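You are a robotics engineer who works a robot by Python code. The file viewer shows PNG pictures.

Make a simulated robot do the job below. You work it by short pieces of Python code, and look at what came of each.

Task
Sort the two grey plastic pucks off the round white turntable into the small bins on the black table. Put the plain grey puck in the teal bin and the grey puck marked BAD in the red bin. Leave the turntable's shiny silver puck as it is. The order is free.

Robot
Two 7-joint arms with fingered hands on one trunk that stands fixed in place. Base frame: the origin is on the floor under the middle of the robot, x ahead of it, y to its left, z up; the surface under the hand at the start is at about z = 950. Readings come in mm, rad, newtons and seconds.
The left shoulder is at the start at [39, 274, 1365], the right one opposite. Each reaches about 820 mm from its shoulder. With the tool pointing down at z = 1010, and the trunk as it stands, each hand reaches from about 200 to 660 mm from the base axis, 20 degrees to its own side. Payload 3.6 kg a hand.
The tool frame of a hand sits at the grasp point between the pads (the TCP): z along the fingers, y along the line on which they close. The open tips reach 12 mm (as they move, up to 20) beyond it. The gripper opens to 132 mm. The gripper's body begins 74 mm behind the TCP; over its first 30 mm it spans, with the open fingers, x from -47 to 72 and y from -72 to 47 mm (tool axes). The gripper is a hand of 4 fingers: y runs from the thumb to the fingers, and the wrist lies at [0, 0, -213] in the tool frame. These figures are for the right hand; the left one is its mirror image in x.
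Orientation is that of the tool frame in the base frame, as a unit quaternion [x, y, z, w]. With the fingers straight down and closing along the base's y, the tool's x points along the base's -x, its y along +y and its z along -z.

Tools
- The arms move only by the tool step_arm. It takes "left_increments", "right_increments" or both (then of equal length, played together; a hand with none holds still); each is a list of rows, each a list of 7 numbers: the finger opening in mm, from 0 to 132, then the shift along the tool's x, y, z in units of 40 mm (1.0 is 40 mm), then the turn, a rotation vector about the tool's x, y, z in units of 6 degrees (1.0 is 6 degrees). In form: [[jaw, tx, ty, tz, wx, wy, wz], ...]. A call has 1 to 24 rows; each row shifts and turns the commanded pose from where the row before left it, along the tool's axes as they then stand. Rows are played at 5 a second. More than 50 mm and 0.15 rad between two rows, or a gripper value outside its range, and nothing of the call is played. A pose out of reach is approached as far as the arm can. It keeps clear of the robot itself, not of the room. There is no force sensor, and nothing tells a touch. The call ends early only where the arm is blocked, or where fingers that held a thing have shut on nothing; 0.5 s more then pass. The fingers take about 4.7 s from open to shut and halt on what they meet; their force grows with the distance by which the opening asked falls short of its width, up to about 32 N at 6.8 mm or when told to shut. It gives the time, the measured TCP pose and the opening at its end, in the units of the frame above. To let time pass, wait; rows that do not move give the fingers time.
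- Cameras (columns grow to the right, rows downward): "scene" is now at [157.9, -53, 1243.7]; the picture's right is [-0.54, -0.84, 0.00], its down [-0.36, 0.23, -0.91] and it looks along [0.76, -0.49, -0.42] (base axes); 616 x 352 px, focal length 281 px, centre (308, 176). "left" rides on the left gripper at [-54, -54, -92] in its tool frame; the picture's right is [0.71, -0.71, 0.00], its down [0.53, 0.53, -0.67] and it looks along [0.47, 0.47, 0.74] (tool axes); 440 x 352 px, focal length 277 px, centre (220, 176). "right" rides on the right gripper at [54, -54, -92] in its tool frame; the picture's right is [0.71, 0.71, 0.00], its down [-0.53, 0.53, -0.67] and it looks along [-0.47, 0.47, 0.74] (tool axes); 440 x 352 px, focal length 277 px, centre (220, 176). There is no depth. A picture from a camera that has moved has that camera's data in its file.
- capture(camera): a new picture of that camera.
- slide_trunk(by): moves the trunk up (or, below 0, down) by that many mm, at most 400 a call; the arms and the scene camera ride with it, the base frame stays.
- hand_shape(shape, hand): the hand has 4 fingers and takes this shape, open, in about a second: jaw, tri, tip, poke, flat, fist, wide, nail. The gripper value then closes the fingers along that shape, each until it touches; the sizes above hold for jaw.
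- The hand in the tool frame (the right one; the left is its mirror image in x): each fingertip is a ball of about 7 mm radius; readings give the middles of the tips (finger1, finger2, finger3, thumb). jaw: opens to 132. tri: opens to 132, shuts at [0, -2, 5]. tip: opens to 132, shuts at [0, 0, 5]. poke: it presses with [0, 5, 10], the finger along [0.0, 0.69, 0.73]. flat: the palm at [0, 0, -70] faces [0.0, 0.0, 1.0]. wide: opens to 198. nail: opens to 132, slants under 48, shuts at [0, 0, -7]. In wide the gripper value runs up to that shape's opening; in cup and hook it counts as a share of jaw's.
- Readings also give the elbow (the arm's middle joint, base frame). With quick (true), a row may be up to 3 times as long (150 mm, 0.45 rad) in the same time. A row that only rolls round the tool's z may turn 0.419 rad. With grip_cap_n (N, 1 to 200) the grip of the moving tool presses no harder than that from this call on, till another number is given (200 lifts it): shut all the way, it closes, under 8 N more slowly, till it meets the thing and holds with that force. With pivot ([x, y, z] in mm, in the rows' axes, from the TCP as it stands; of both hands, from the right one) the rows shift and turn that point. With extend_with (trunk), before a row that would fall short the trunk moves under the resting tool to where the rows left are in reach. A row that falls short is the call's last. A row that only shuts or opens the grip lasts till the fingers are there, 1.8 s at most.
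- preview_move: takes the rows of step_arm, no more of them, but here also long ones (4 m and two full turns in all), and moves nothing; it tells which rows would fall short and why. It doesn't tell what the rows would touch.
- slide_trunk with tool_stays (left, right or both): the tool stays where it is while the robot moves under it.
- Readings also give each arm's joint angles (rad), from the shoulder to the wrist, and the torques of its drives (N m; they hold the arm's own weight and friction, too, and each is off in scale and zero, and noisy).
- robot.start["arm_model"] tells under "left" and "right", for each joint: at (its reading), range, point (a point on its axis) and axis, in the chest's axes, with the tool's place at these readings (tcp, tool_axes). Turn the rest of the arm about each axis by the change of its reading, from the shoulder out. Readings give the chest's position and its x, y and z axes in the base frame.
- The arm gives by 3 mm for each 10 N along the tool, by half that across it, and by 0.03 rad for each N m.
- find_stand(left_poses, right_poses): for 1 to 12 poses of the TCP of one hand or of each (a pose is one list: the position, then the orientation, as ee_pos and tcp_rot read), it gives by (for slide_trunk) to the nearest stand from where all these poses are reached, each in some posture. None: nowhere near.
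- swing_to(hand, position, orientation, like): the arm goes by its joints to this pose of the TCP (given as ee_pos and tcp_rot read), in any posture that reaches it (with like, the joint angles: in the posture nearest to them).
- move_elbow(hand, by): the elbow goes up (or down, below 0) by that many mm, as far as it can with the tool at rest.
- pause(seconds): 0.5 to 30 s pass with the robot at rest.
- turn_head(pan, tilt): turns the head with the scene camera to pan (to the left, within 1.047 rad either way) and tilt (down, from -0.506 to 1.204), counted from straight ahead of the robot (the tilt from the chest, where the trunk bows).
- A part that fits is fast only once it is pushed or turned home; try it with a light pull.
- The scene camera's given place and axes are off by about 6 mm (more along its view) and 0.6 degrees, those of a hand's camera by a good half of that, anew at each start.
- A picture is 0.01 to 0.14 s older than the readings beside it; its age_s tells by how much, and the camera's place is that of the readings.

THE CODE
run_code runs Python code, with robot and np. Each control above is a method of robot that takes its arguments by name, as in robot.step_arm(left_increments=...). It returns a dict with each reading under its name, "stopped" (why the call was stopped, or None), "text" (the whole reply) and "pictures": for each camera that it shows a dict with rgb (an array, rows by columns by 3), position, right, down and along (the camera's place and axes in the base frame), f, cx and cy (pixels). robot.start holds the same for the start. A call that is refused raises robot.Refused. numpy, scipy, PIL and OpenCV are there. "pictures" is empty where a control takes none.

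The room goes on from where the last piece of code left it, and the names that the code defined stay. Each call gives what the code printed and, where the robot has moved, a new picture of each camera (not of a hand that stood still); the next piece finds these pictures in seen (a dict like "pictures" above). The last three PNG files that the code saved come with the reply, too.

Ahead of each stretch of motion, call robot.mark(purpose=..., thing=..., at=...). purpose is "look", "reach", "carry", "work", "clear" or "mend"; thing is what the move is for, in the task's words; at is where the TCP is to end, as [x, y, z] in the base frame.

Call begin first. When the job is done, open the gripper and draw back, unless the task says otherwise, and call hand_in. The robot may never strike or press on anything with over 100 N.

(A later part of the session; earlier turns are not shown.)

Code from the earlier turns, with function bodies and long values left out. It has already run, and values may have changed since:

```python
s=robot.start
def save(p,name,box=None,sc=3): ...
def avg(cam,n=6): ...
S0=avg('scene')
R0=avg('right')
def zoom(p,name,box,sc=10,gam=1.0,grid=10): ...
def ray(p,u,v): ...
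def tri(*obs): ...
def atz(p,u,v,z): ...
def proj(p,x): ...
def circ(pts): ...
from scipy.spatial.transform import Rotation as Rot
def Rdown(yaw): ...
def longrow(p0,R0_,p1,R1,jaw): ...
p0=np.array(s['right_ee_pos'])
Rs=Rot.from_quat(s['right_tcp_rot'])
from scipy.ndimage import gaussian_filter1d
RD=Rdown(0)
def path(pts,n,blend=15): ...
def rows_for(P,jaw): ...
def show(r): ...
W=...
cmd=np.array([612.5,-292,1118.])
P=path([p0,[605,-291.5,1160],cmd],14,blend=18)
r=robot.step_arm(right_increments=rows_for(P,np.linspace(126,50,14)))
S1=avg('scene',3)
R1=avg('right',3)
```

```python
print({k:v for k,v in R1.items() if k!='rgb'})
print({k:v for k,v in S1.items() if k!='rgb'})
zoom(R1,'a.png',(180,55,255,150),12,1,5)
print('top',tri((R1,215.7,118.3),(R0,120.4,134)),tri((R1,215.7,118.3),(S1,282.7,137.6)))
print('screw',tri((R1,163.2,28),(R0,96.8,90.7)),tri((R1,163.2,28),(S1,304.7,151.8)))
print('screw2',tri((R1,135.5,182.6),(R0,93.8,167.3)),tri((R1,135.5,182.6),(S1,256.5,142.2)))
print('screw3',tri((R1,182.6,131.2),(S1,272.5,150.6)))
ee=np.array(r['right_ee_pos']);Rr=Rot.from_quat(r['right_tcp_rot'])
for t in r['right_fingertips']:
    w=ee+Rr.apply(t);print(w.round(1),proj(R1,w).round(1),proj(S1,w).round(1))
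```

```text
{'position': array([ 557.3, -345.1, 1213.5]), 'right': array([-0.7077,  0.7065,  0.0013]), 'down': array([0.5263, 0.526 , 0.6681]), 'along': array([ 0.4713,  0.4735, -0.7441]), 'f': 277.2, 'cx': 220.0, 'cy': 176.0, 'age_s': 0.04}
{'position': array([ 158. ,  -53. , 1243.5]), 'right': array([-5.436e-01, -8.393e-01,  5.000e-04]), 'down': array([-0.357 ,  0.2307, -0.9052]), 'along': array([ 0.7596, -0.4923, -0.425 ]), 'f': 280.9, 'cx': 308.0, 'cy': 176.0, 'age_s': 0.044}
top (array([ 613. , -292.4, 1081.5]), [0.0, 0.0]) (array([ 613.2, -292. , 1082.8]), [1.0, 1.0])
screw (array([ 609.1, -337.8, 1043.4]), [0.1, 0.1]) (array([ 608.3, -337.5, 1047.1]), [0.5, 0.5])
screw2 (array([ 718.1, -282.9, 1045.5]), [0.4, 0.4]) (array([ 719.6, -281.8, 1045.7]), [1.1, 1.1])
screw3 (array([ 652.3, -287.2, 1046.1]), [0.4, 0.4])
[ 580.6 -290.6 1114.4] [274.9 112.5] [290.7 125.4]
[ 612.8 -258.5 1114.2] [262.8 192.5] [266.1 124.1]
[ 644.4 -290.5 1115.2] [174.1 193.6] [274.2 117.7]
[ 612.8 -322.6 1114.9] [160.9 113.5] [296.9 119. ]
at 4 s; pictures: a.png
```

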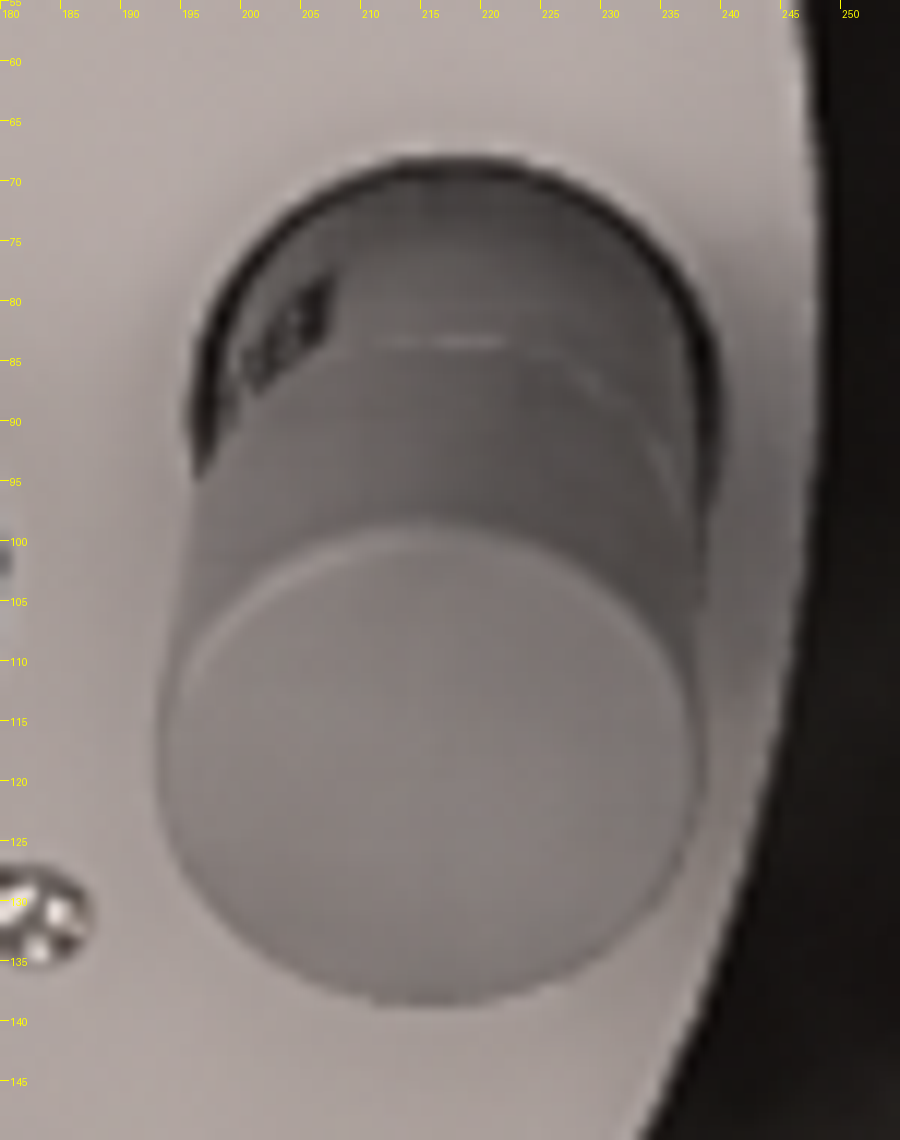

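```python
zoom(R1,'a.png',(120,60,330,230),6,0.9,10)
zoom(S1,'b.png',(250,95,315,165),16,0.8,5)
zoom(S0,'c.png',(262,0,402,45),9,0.8,5)
ee0=np.array(s['right_ee_pos'])
for t in s['right_fingertips']:
    w=ee0+Rs.apply(t);print(w.round(1),proj(R0,w).round(1),proj(S0,w).round(1))
```

```text
[ 388.2 -283.2 1252.3] [375.8  30.6] [375.1  34.7]
[ 459.3 -211.  1252. ] [310.2 224.3] [279.   35.6]
[ 531.4 -282.8 1252.5] [132.2 225.2] [300.7  37.2]
[ 459.4 -355.8 1253. ] [62.4 27.7] [375.7  36.4]
at 4 s; pictures: a.png, b.png, c.png
```

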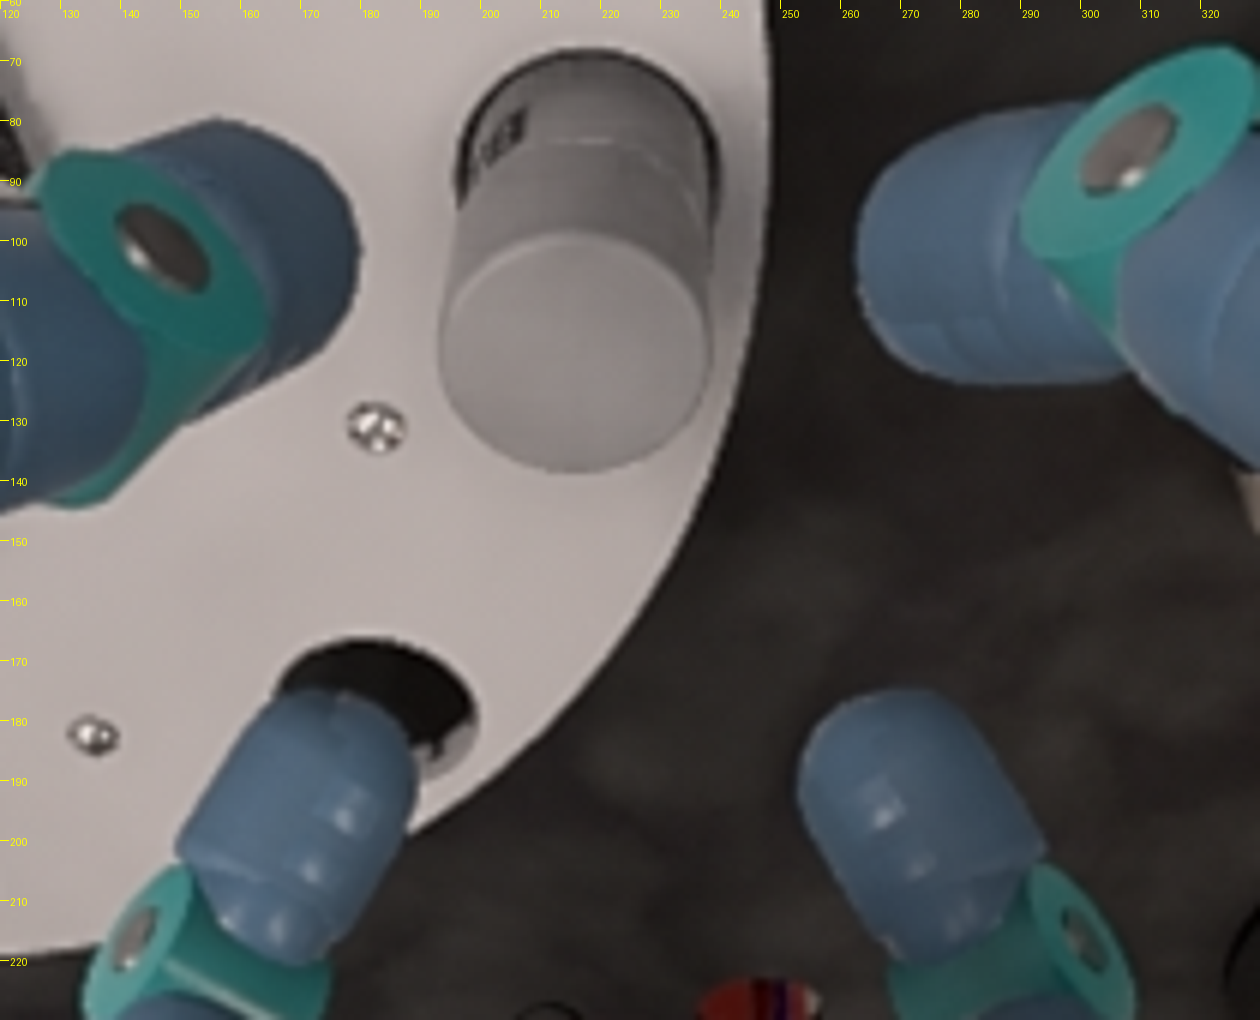

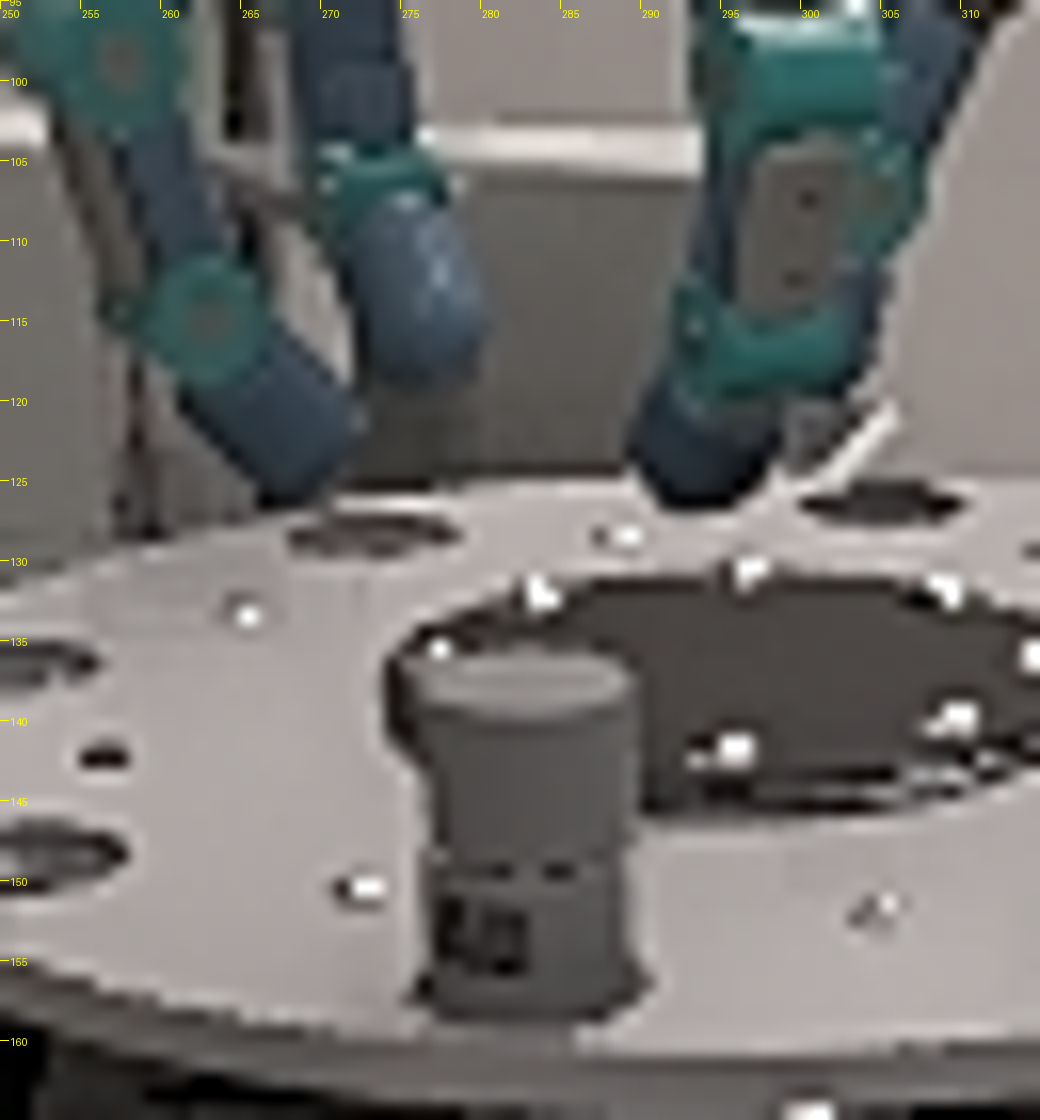

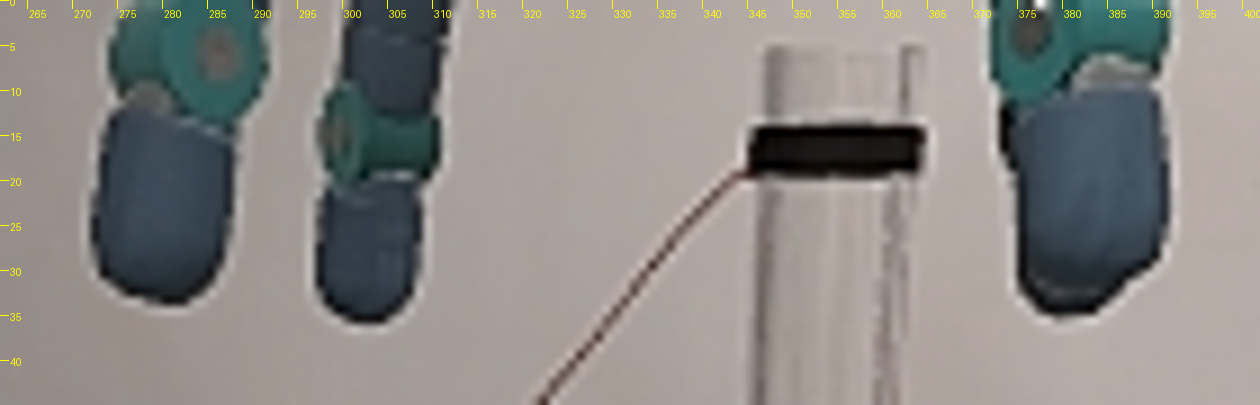

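```python
from scipy.optimize import least_squares
def corr(p,e):
    B=np.c_[p['right'],p['down'],p['along']]; q=dict(p); q['position']=p['position']+B@e[:3]
    B2=B@Rot.from_rotvec(e[3:6],degrees=True).as_matrix(); q['right'],q['down'],q['along']=B2.T; return q
T0=[ee0+Rs.apply(t) for t in s['right_fingertips']];T1=[ee+Rr.apply(t) for t in r['right_fingertips']]
cams={'S0':S0,'S1':S1,'R0':R0,'R1':R1}
known=[('S0',T0[0],(383.5,24),2),('S0',T0[1],(279.7,27.5),1.5),('S0',T0[2],(302.8,31),1.2),('S0',T0[3],(380.5,30),1.5),
('S1',T1[0],(293.7,122.7),.8),('S1',T1[1],(268.3,122.3),.8),('S1',T1[2],(276.3,115.5),.8),
('R1',T1[0],(281,103),2.5),('R1',T1[1],(268,189.7),2),('R1',T1[2],(174.5,190),2),('R1',T1[3],(161,102),2.5),('R0',T0[1],(315,227.5),2.5),('R0',T0[2],(128.3,227),2.5)]
pts={'top':[('S0',282.8,137.8),('S1',282.7,137.6),('R0',120.4,134),('R1',215.8,118.6)],
'sc1':[('S0',304.8,152.2),('S1',304.7,151.9),('R0',96.8,90.7),('R1',163.2,28)],
'sc2':[('S1',256.5,142.2),('R0',93.8,167.3),('R1',135.5,182.6)],
'sc3':[('S1',272.4,150.6),('R1',182.6,131.2)],
'pocket':[('S1',283,156.2),('R0',129.5,117.5),('R1',217.7,88.5)],
't1':[('S0',180.5,223.3),('R0',303,156.5)],'t2':[('S0',213,193),('R0',245,156.5)],'t3':[('S0',262,198),('R0',249,106.7)],'t4':[('S0',237.3,232),('R0',315.5,107)]}
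names=list(pts)
x0=np.r_[np.zeros(12),np.concatenate([tri(*[(cams[c],u,v) for c,u,v in pts[n]])[0] for n in names])]
def res(x):
    C={k:corr(p,x[:6] if k[0]=='S' else x[6:12]) for k,p in cams.items()}
    o=[x[:6]/[4,4,8,.45,.45,.45],x[6:12]/[2.5,2.5,5,.3,.3,.3]]
    for c,w,uv,sg in known:o.append((proj(C[c],w)-uv)/sg)
    for i,n in enumerate(names):
        for c,u,v in pts[n]:o.append((proj(C[c],x[12+3*i:15+3*i])-[u,v])/(0.5 if n[0]=='s' or n=='top' else 1))
    return np.concatenate(o)
sol=least_squares(res,x0);x=sol.x;cov=np.linalg.inv(sol.jac.T@sol.jac);sd=np.sqrt(np.diag(cov))
eS,eR=x[:6],x[6:12];print(eS.round(2),eR.round(2),sol.cost)
for i,n in enumerate(names):print(n,x[12+3*i:15+3*i].round(1),sd[12+3*i:15+3*i].round(1))
print(res(x).round(1))
topc=x[12:15]
Sc=corr(S1,eS);Rc=corr(R1,eR)
print(circ(np.array([atz(Rc,u,v,topc[2]) for u,v in [(193.2,118),(215.5,98.5),(238.4,118),(215.5,138.8)]])))
for z in (1040,1043,1046,1057,1060,1063): print(z,proj(Sc,topc*[1,1,0]+[-11,5.7,z]).round(1),proj(Rc,topc*[1,1,0]+[-8.7,-8.7,z]).round(1))
```

```text
[-2.7   1.47 11.99 -0.12 -0.3   0.3 ] [-0.84  1.76  7.51 -0.01 -0.09 -0.26] 9.898085151598954
top [ 617.9 -289.  1078.4] [0.7 0.6 1. ]
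sc1 [ 613.8 -334.3 1041.8] [0.7 0.6 1.2]
sc2 [ 723.7 -279.1 1041.8] [1.5 0.7 1.6]
sc3 [ 657.2 -284.  1042.1] [1.  0.7 1.4]
pocket [ 617.6 -288.3 1041. ] [1.1 0.9 2. ]
t1 [ 499.5  -79.3 1035.9] [1.8 1.7 2.2]
t2 [ 558.7 -136.1 1034.5] [2.  1.5 2.2]
t3 [ 503.5 -191.3 1034.8] [1.6 1.3 2.1]
t4 [ 445.4 -132.9 1034.3] [1.4 1.5 2.1]
[-0.7  0.4  1.5 -0.3 -0.7  0.7 -0.3  0.7  1.5 -0.  -0.3 -0.9 -0.9  0.8
  1.   0.3  0.3  0.1  0.3 -0.4 -0.8  0.1 -0.6 -0.9 -0.4 -0.4  0.4  0.2
 -0.3  0.1 -0.4  0.4 -0.6  0.8  0.6 -1.5  0.5 -1.2 -0.  -0.   0.3  0.1
  0.  -0.3  0.   0.2 -0.1 -0.1  0.2  0.3 -0.1  0.3  0.  -0.1  0.5  0.3
  0.   0.3  0.   0.  -0.3 -0.2 -0.  -0.1  0.5  0.4 -0.3 -0.1  0.2  0.3
 -0.1 -0.1 -0.  -0.2 -0.  -0.  -0.  -0.1 -0.1 -0.  -0.  -0.  -0.1 -0.
 -0.  -0.1]
(array([ 618.4, -288.6]), np.float64(24.3))
1040 [283.8 159.3] [216.6  68.4]
1043 [283.8 157.8] [216.5  70.2]
1046 [283.7 156.3] [216.4  72.2]
1057 [283.4 150.8] [216.2  79.8]
1060 [283.4 149.2] [216.1  82. ]
1063 [283.3 147.7] [216.   84.3]
at 4 s; pictures: none, as the robot has not moved
```

```python
cmd=np.array([612.6,-290.9,1119.4])   # between the reading and the aim
tgt=np.array([617.7,-289.6,1075.3])
r=robot.step_arm(right_increments=rows_for(path([cmd,tgt],5),np.linspace(50,44,5)));cmd=tgt
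show(r)
S2=avg('scene',3);R2=avg('right',3)
zoom(S2,'a.png',(240,90,340,175),12,0.8,5);zoom(R2,'b.png',(120,60,330,230),6,0.9,10)
```

```text
stopped None
clock 5.5
right_ee_pos [617.0, -291.4, 1076.3]
right_tcp_rot [0.0, 1.0, 0.0, -0.002]
right_gripper_width 43.9
right_fingertips [[28.2, 0.1, 4.9], [0.8, 27.7, 5.2], [-27.7, -0.1, 5.0], [-0.6, -29.1, 4.9]]
right_joint angles [1.34, 0.623, -1.213, 0.738, -1.646, 1.487, 1.934]
right_joint torques [15.16, 4.85, 3.49, -0.01, 0.04, 0.01, 0.11]
right_elbow [338.2, -363.0, 1318.4]
left_ee_pos [349.0, -62.4, 1286.3]
chest position [1.0, -0.9, 1336.8]
at 5 s; pictures: scene, right, a.png, b.png
```

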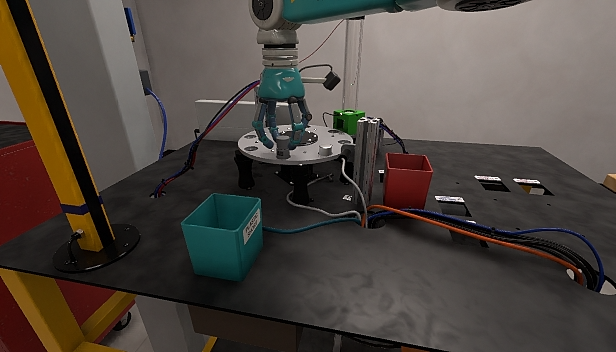

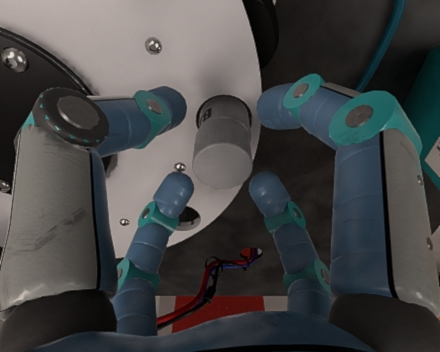

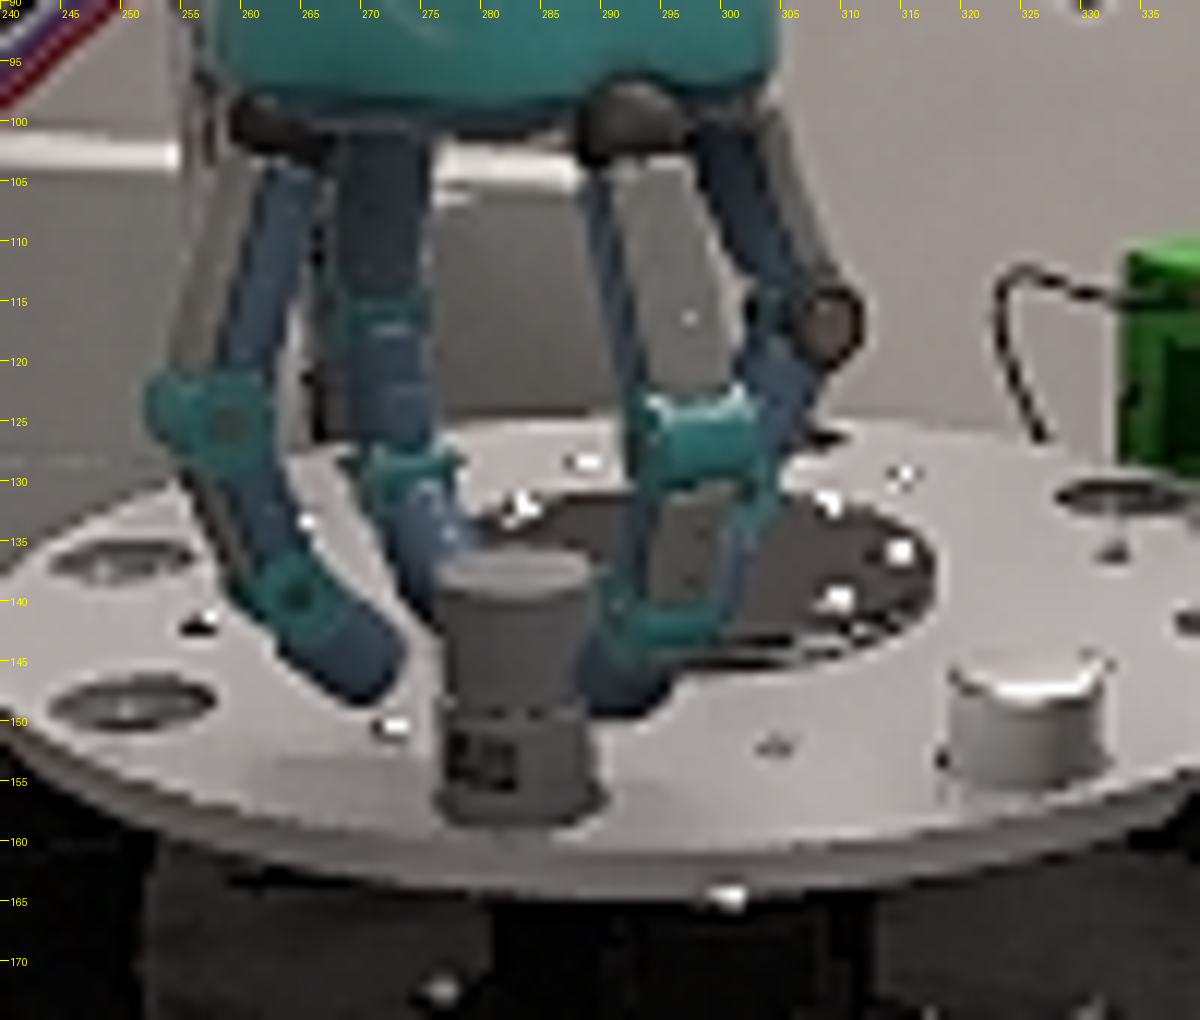

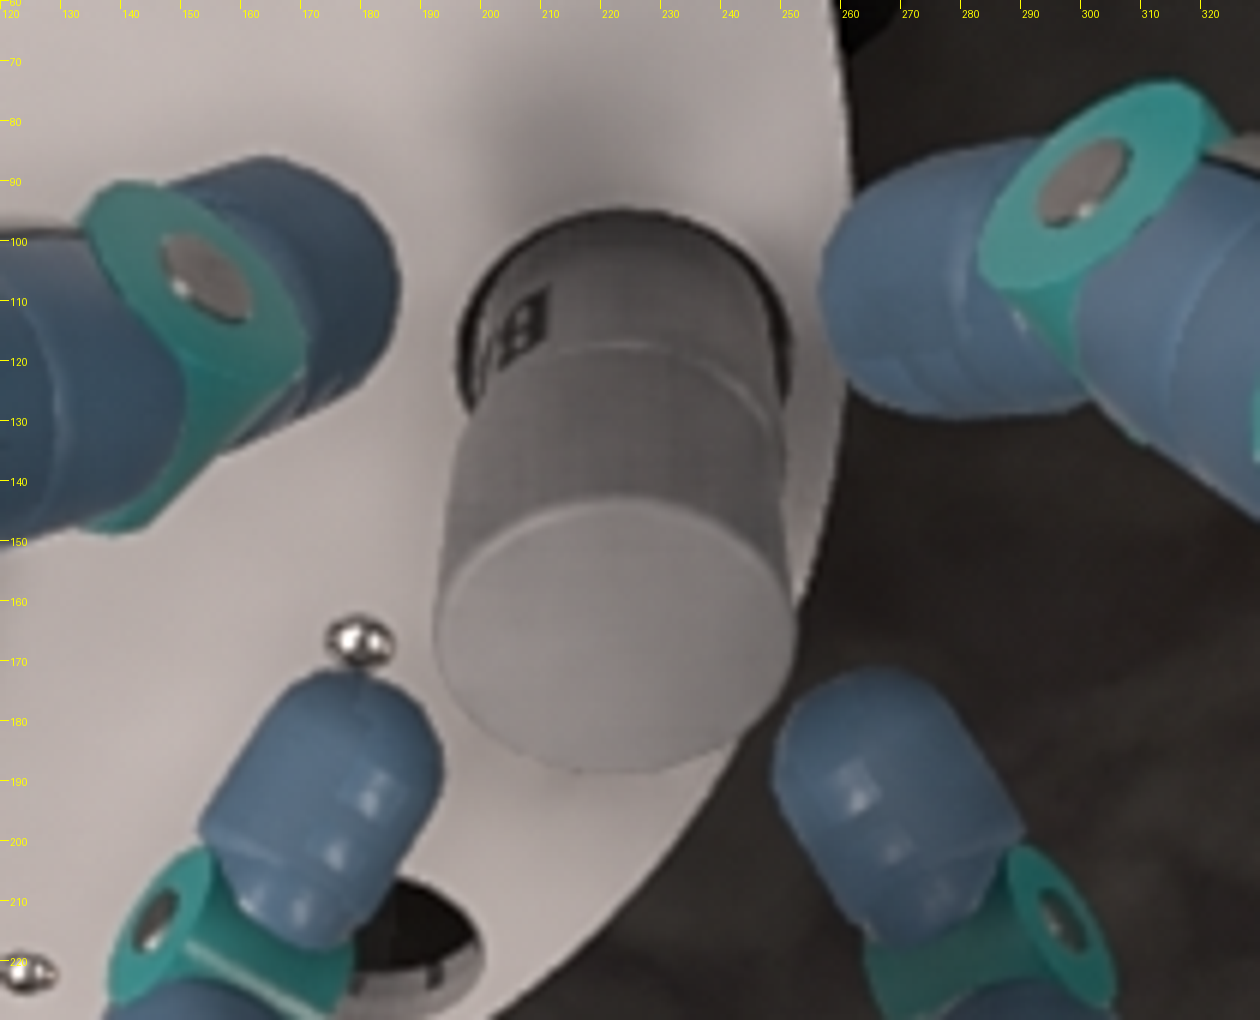

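```python
r=robot.step_arm(right_increments=[[0,0,0,0,0,0,0]],grip_cap_n=10)
show(r)
S3=avg('scene',3);R3=avg('right',3)
zoom(S3,'a.png',(240,60,350,175),10,0.8,5);zoom(R3,'b.png',(0,0,440,352),3,0.9,20)
```

```text
stopped None
clock 7.2
right_ee_pos [616.8, -291.4, 1076.4]
right_tcp_rot [0.0, 1.0, 0.0, -0.001]
right_gripper_width 20.1
right_fingertips [[16.0, 0.4, 5.0], [-0.1, 16.7, 5.3], [-17.1, 0.0, 4.5], [-0.9, -15.3, 5.4]]
right_joint angles [1.34, 0.625, -1.213, 0.742, -1.646, 1.487, 1.937]
right_joint torques [15.14, 4.16, 3.46, -0.24, 0.07, 0.06, 0.06]
right_elbow [340.8, -364.6, 1317.4]
left_ee_pos [348.9, -62.6, 1286.4]
chest position [0.8, -1.0, 1336.7]
at 7 s; pictures: scene, right, a.png, b.png
```

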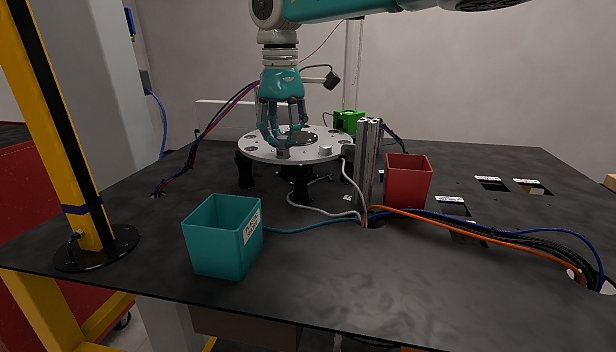

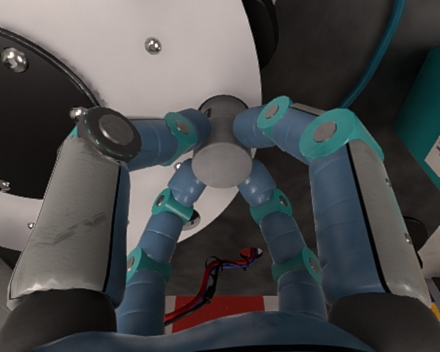

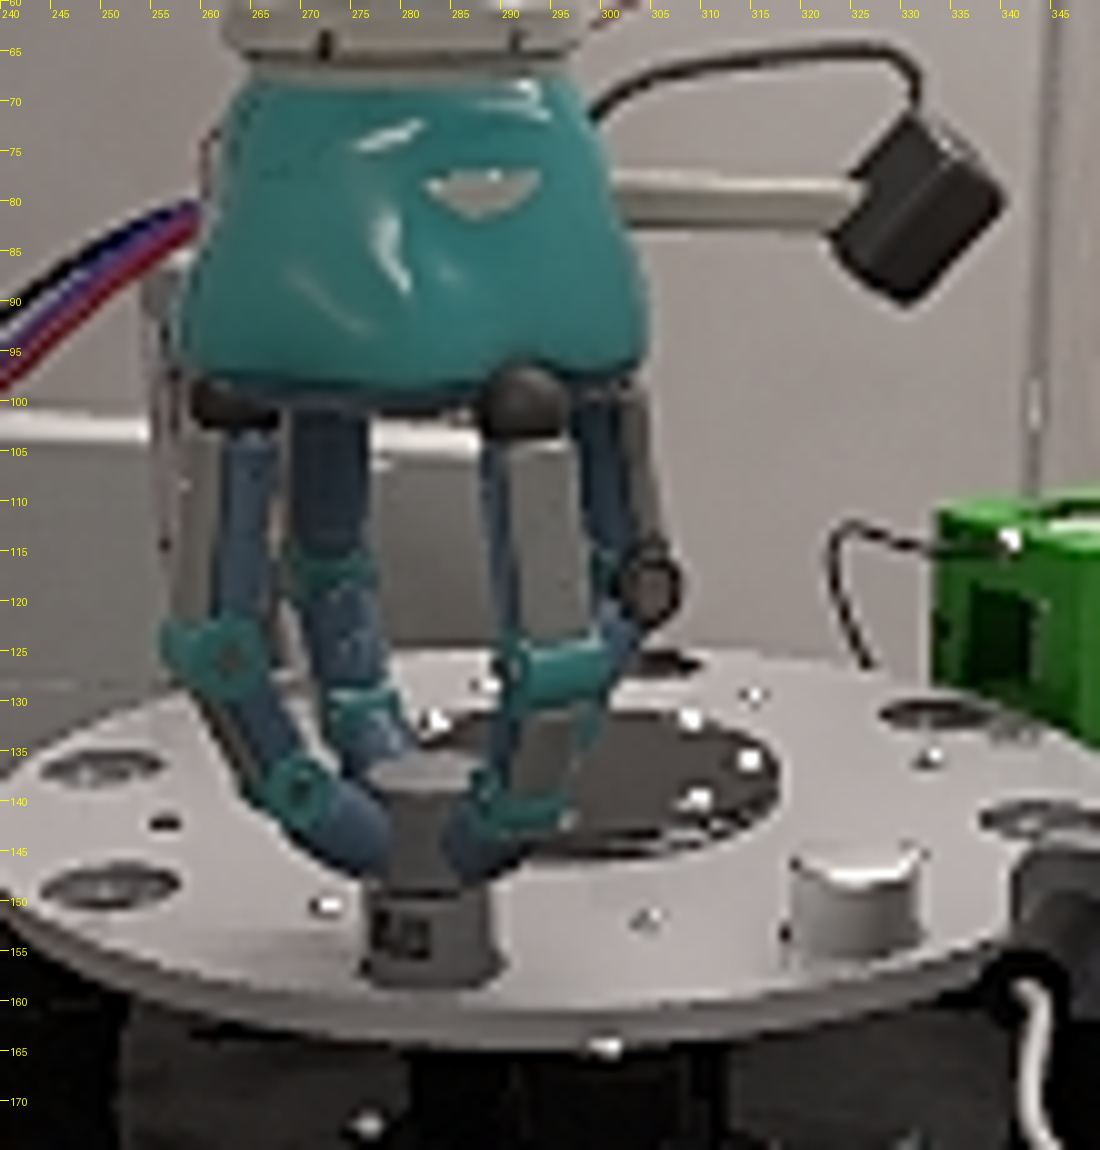

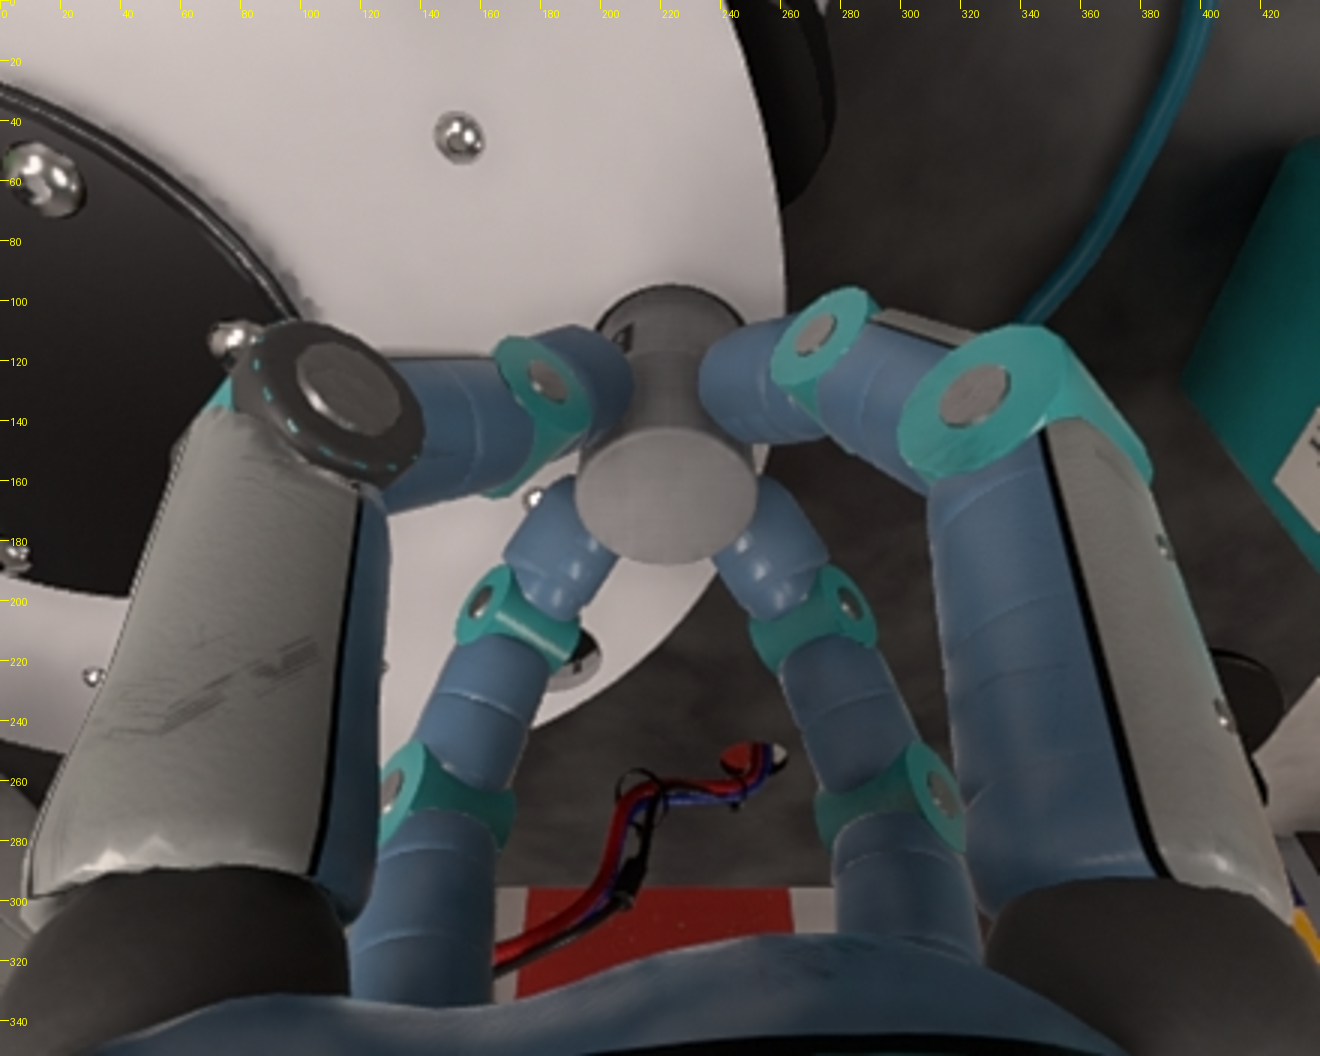

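```python
grasp1=cmd.copy()
robot.mark(purpose="carry",thing="plain grey puck to the teal bin",at=[501.5,-135,1025])
tgt=np.array([501.5,-135,1066.])
P=path([cmd,cmd+[0,0,36],[501.5,-135,1100],tgt],13,blend=10)
print(P.round())
r=robot.step_arm(right_increments=rows_for(P,0));cmd=tgt
show(r)
S4=avg('scene',3);R4=avg('right',3)
zoom(S4,'a.png',(165,110,315,290),7,0.8,10);zoom(R4,'b.png',(0,0,440,352),3,0.9,20)
```

```text
[[ 618. -290. 1075.]
 [ 618. -290. 1081.]
 [ 618. -289. 1093.]
 [ 614. -284. 1109.]
 [ 601. -267. 1110.]
 [ 585. -246. 1108.]
 [ 569. -224. 1107.]
 [ 551. -201. 1105.]
 [ 535. -179. 1103.]
 [ 519. -159. 1102.]
 [ 506. -141. 1099.]
 [ 502. -135. 1084.]
 [ 502. -135. 1072.]
 [ 502. -135. 1066.]]
stopped None
clock 10.3
right_ee_pos [501.6, -134.7, 1067.9]
right_tcp_rot [0.0, 1.0, 0.0, -0.001]
right_gripper_width 20.1
right_fingertips [[16.0, 0.4, 5.0], [-0.1, 16.7, 5.3], [-17.1, 0.0, 4.5], [-0.9, -15.3, 5.4]]
right_joint angles [1.304, 0.632, -1.25, 1.449, -1.707, 1.503, 2.628]
right_joint torques [13.28, 3.09, 5.28, -0.22, 0.03, 0.01, 0.06]
right_elbow [334.2, -369.8, 1307.0]
left_ee_pos [348.9, -62.7, 1286.4]
chest position [0.8, -1.1, 1336.7]
at 10 s; pictures: scene, right, a.png, b.png
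```

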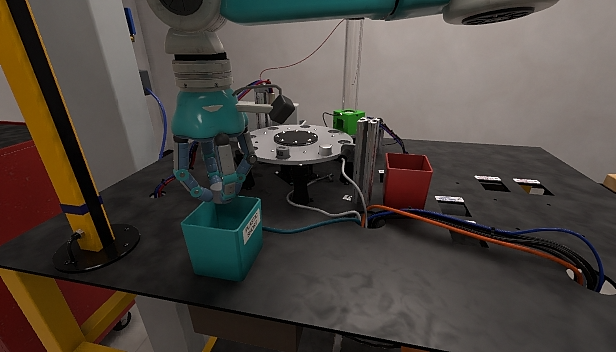

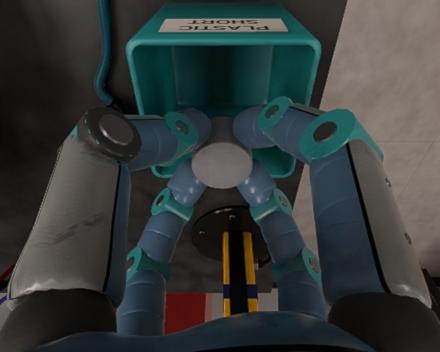

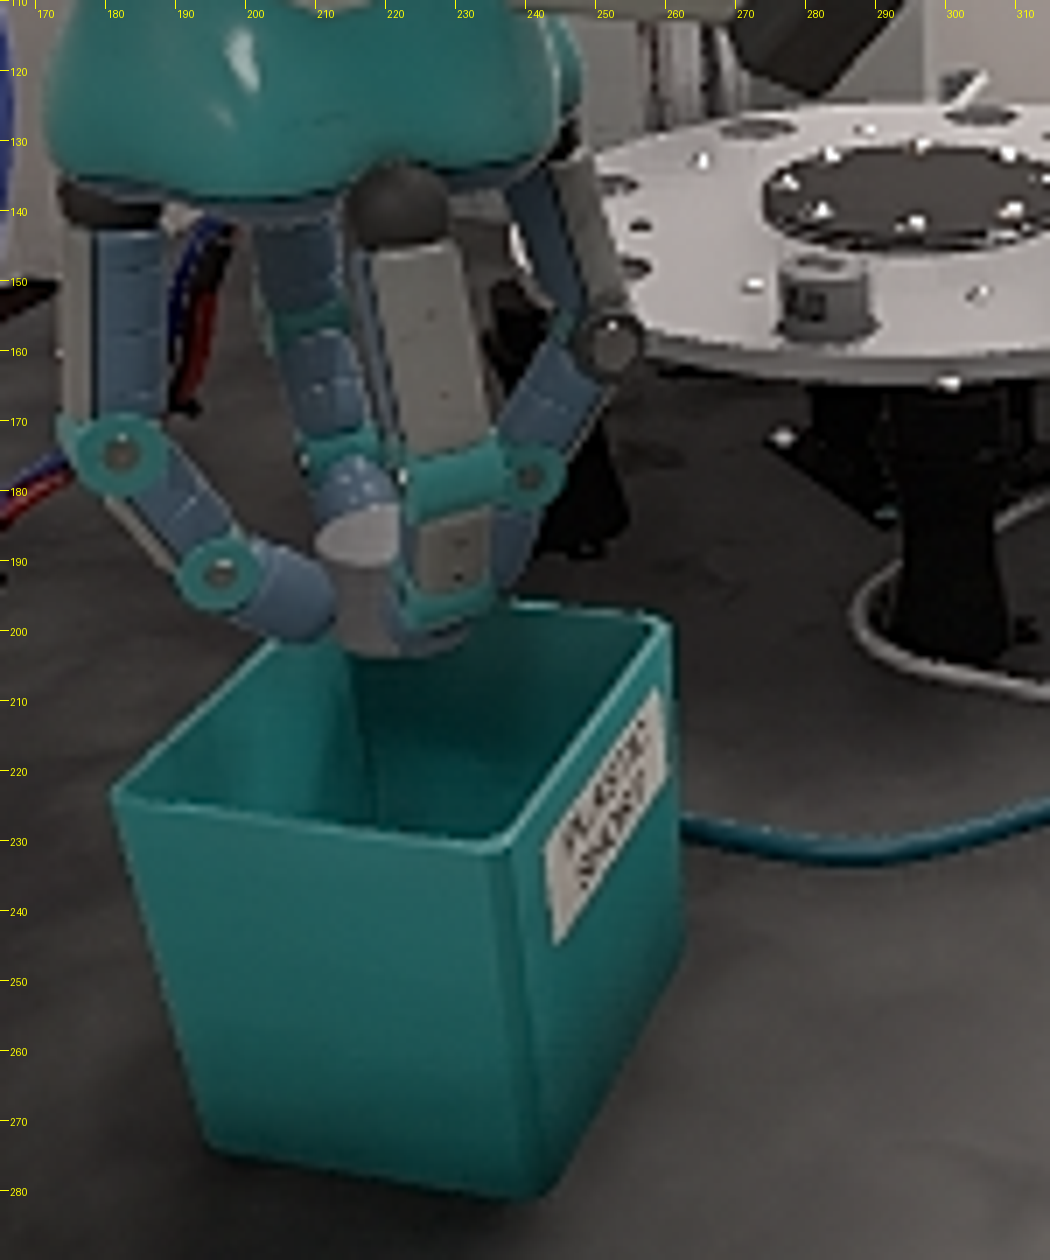

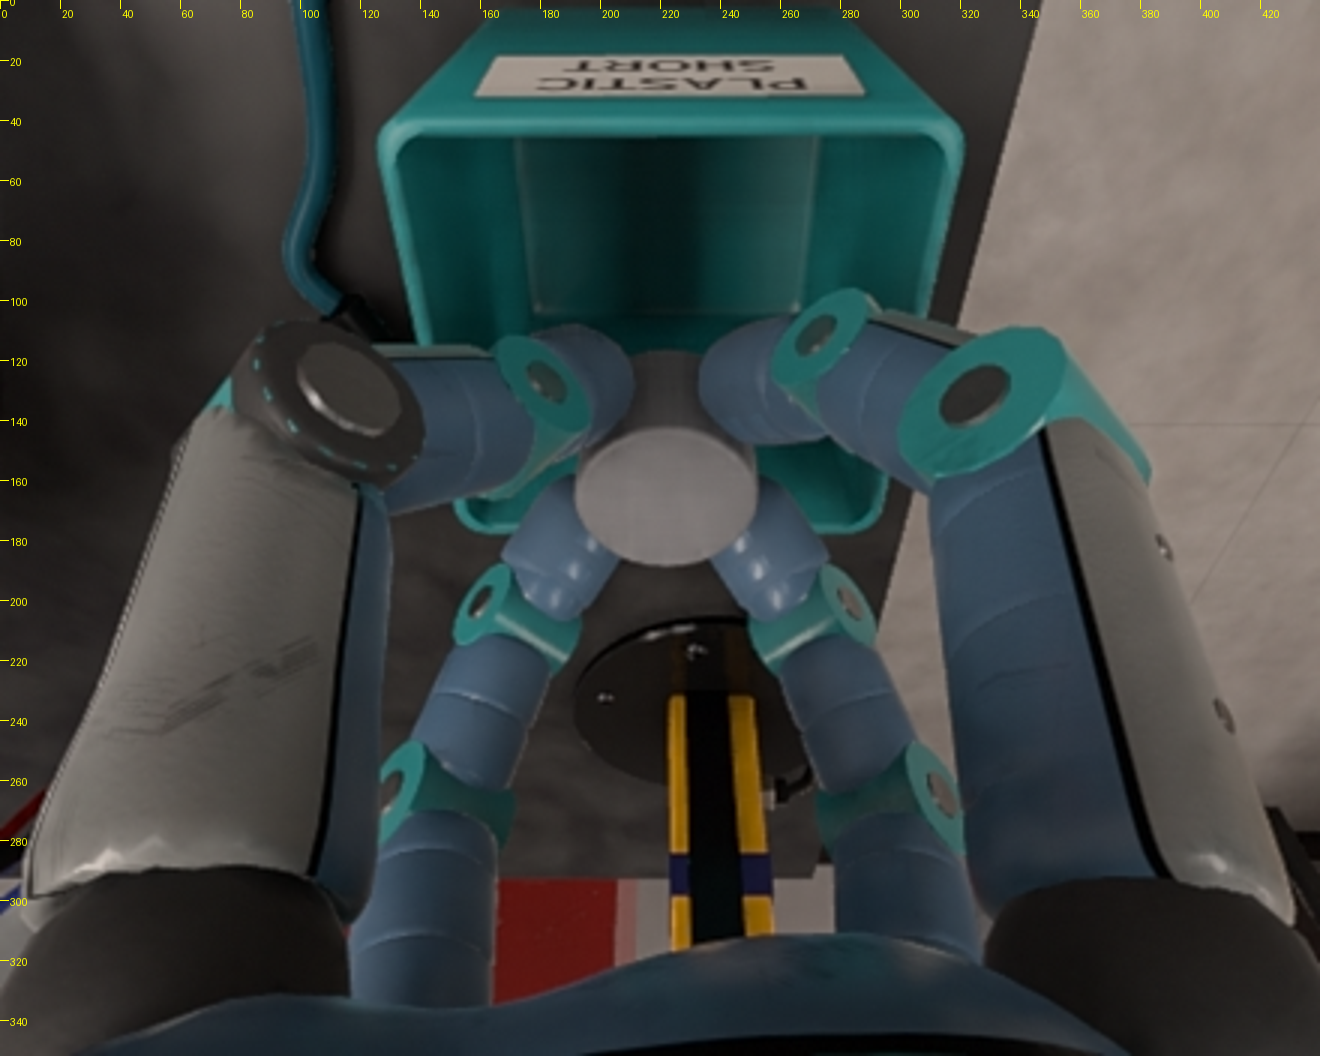

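```python
Rc=corr(R4,eR);Sc=corr(S4,eS);ee=np.array(r['right_ee_pos'])
for a,b in [((123.5,39),(262,198)),((324,38.5),(237.3,232)),((293,177.5),(180.5,223.3)),((153,177.5),(213,193))]: print(tri((Rc,*a),(Sc,*b)))
c=np.array([atz(Rc,u,v,1034.5) for u,v in [(130,45.5),(316.5,45),(289.5,174),(157,174)]]);print(c,c.mean(0),[np.linalg.norm(c[i]-c[i-1]).round(1) for i in range(4)])
def atx(p,u,v,x):
    o,d=ray(p,u,v);return o+d*(x-o[0])/d[0]
for uv in [(173,171),(180,181),(190,191.5),(192,195.5),(197,197),(208,201.5),(256.5,159),(252,166),(245,180)]: print(uv,(atx(Sc,*uv,ee[0])-ee).round(1))
for a,b in [((283,201),(196.5,191.8)),((313,265),(182.3,174.8))]:print(tri((Rc,*a),(Sc,*b))[0]-ee)
print('thumb',tri((Rc,116,129),(Sc,252.5,159.3))[0]-ee,tri((Rc,182,127),(Sc,240.8,178))[0]-ee)
```

```text
(array([ 502. , -190.2, 1035.7]), [0.6, 0.6])
(array([ 445.4, -132.9, 1034.1]), [0.1, 0.1])
(array([ 497.9,  -79.7, 1036. ]), [0.6, 0.6])
(array([ 556.3, -136.1, 1035. ]), [0.6, 0.6])
[[ 503.1 -186.4 1034.5]
 [ 449.  -133.  1034.5]
 [ 497.9  -82.7 1034.5]
 [ 552.2 -136.5 1034.5]] [ 500.55 -134.65 1034.5 ] [np.float64(70.0), np.float64(76.0), np.float64(70.2), np.float64(76.4)]
(173, 171) [ 0.  49.9 37. ]
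(180, 181) [ 0.  45.  22.8]
(190, 191.5) [ 0.  36.6  6.1]
(192, 195.5) [ 0.  35.4  0.1]
(197, 197) [ 0.  30.  -3.7]
(208, 201.5) [  0.   18.1 -14. ]
(256.5, 159) [  0. -53.  29.]
(252, 166) [  0.  -45.7  20.5]
(245, 180) [  0.  -33.9   2.7]
[-7.3 29.9  6.2]
[-7.4 41.5 31.7]
thumb [-10.1 -43.7  34. ] [ -8.1 -26.1  10.9]
at 10 s; pictures: none, as the robot has not moved
```

```python
tgt=np.array([500.7,-135,1037.5])
robot.mark(purpose="carry",thing="plain grey puck to the teal bin",at=tgt.tolist())
r=robot.step_arm(right_increments=rows_for(path([cmd,tgt],4),0));cmd=tgt
print(r['right_ee_pos'],r['stopped'],r['right_gripper_width'])
robot.mark(purpose="clear",thing="plain grey puck in the teal bin",at=tgt.tolist())
r=robot.step_arm(right_increments=[[30,0,0,0,0,0,0]])
show(r)
S5=avg('scene',3);R5=avg('right',3)
zoom(S5,'a.png',(165,110,315,290),7,0.8,10);zoom(R5,'b.png',(0,0,440,352),3,0.7,20)
```

```text
[501.3, -135.2, 1037.9] None 20.1
stopped None
clock 12.4
right_ee_pos [501.4, -135.2, 1038.4]
right_tcp_rot [0.0, 1.0, 0.0, -0.001]
right_gripper_width 28.6
right_fingertips [[21.3, -0.1, 4.7], [-0.3, 22.6, 5.8], [-22.1, -0.3, 5.1], [-0.4, -21.2, 5.3]]
right_joint angles [1.264, 0.613, -1.272, 1.433, -1.744, 1.459, 2.625]
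right_joint torques [13.55, 3.58, 5.38, 0.2, 0.1, 0.07, 0.05]
right_elbow [332.6, -371.9, 1292.1]
left_ee_pos [348.9, -62.6, 1286.3]
chest position [0.8, -1.0, 1336.7]
at 13 s; pictures: scene, right, a.png, b.png
```

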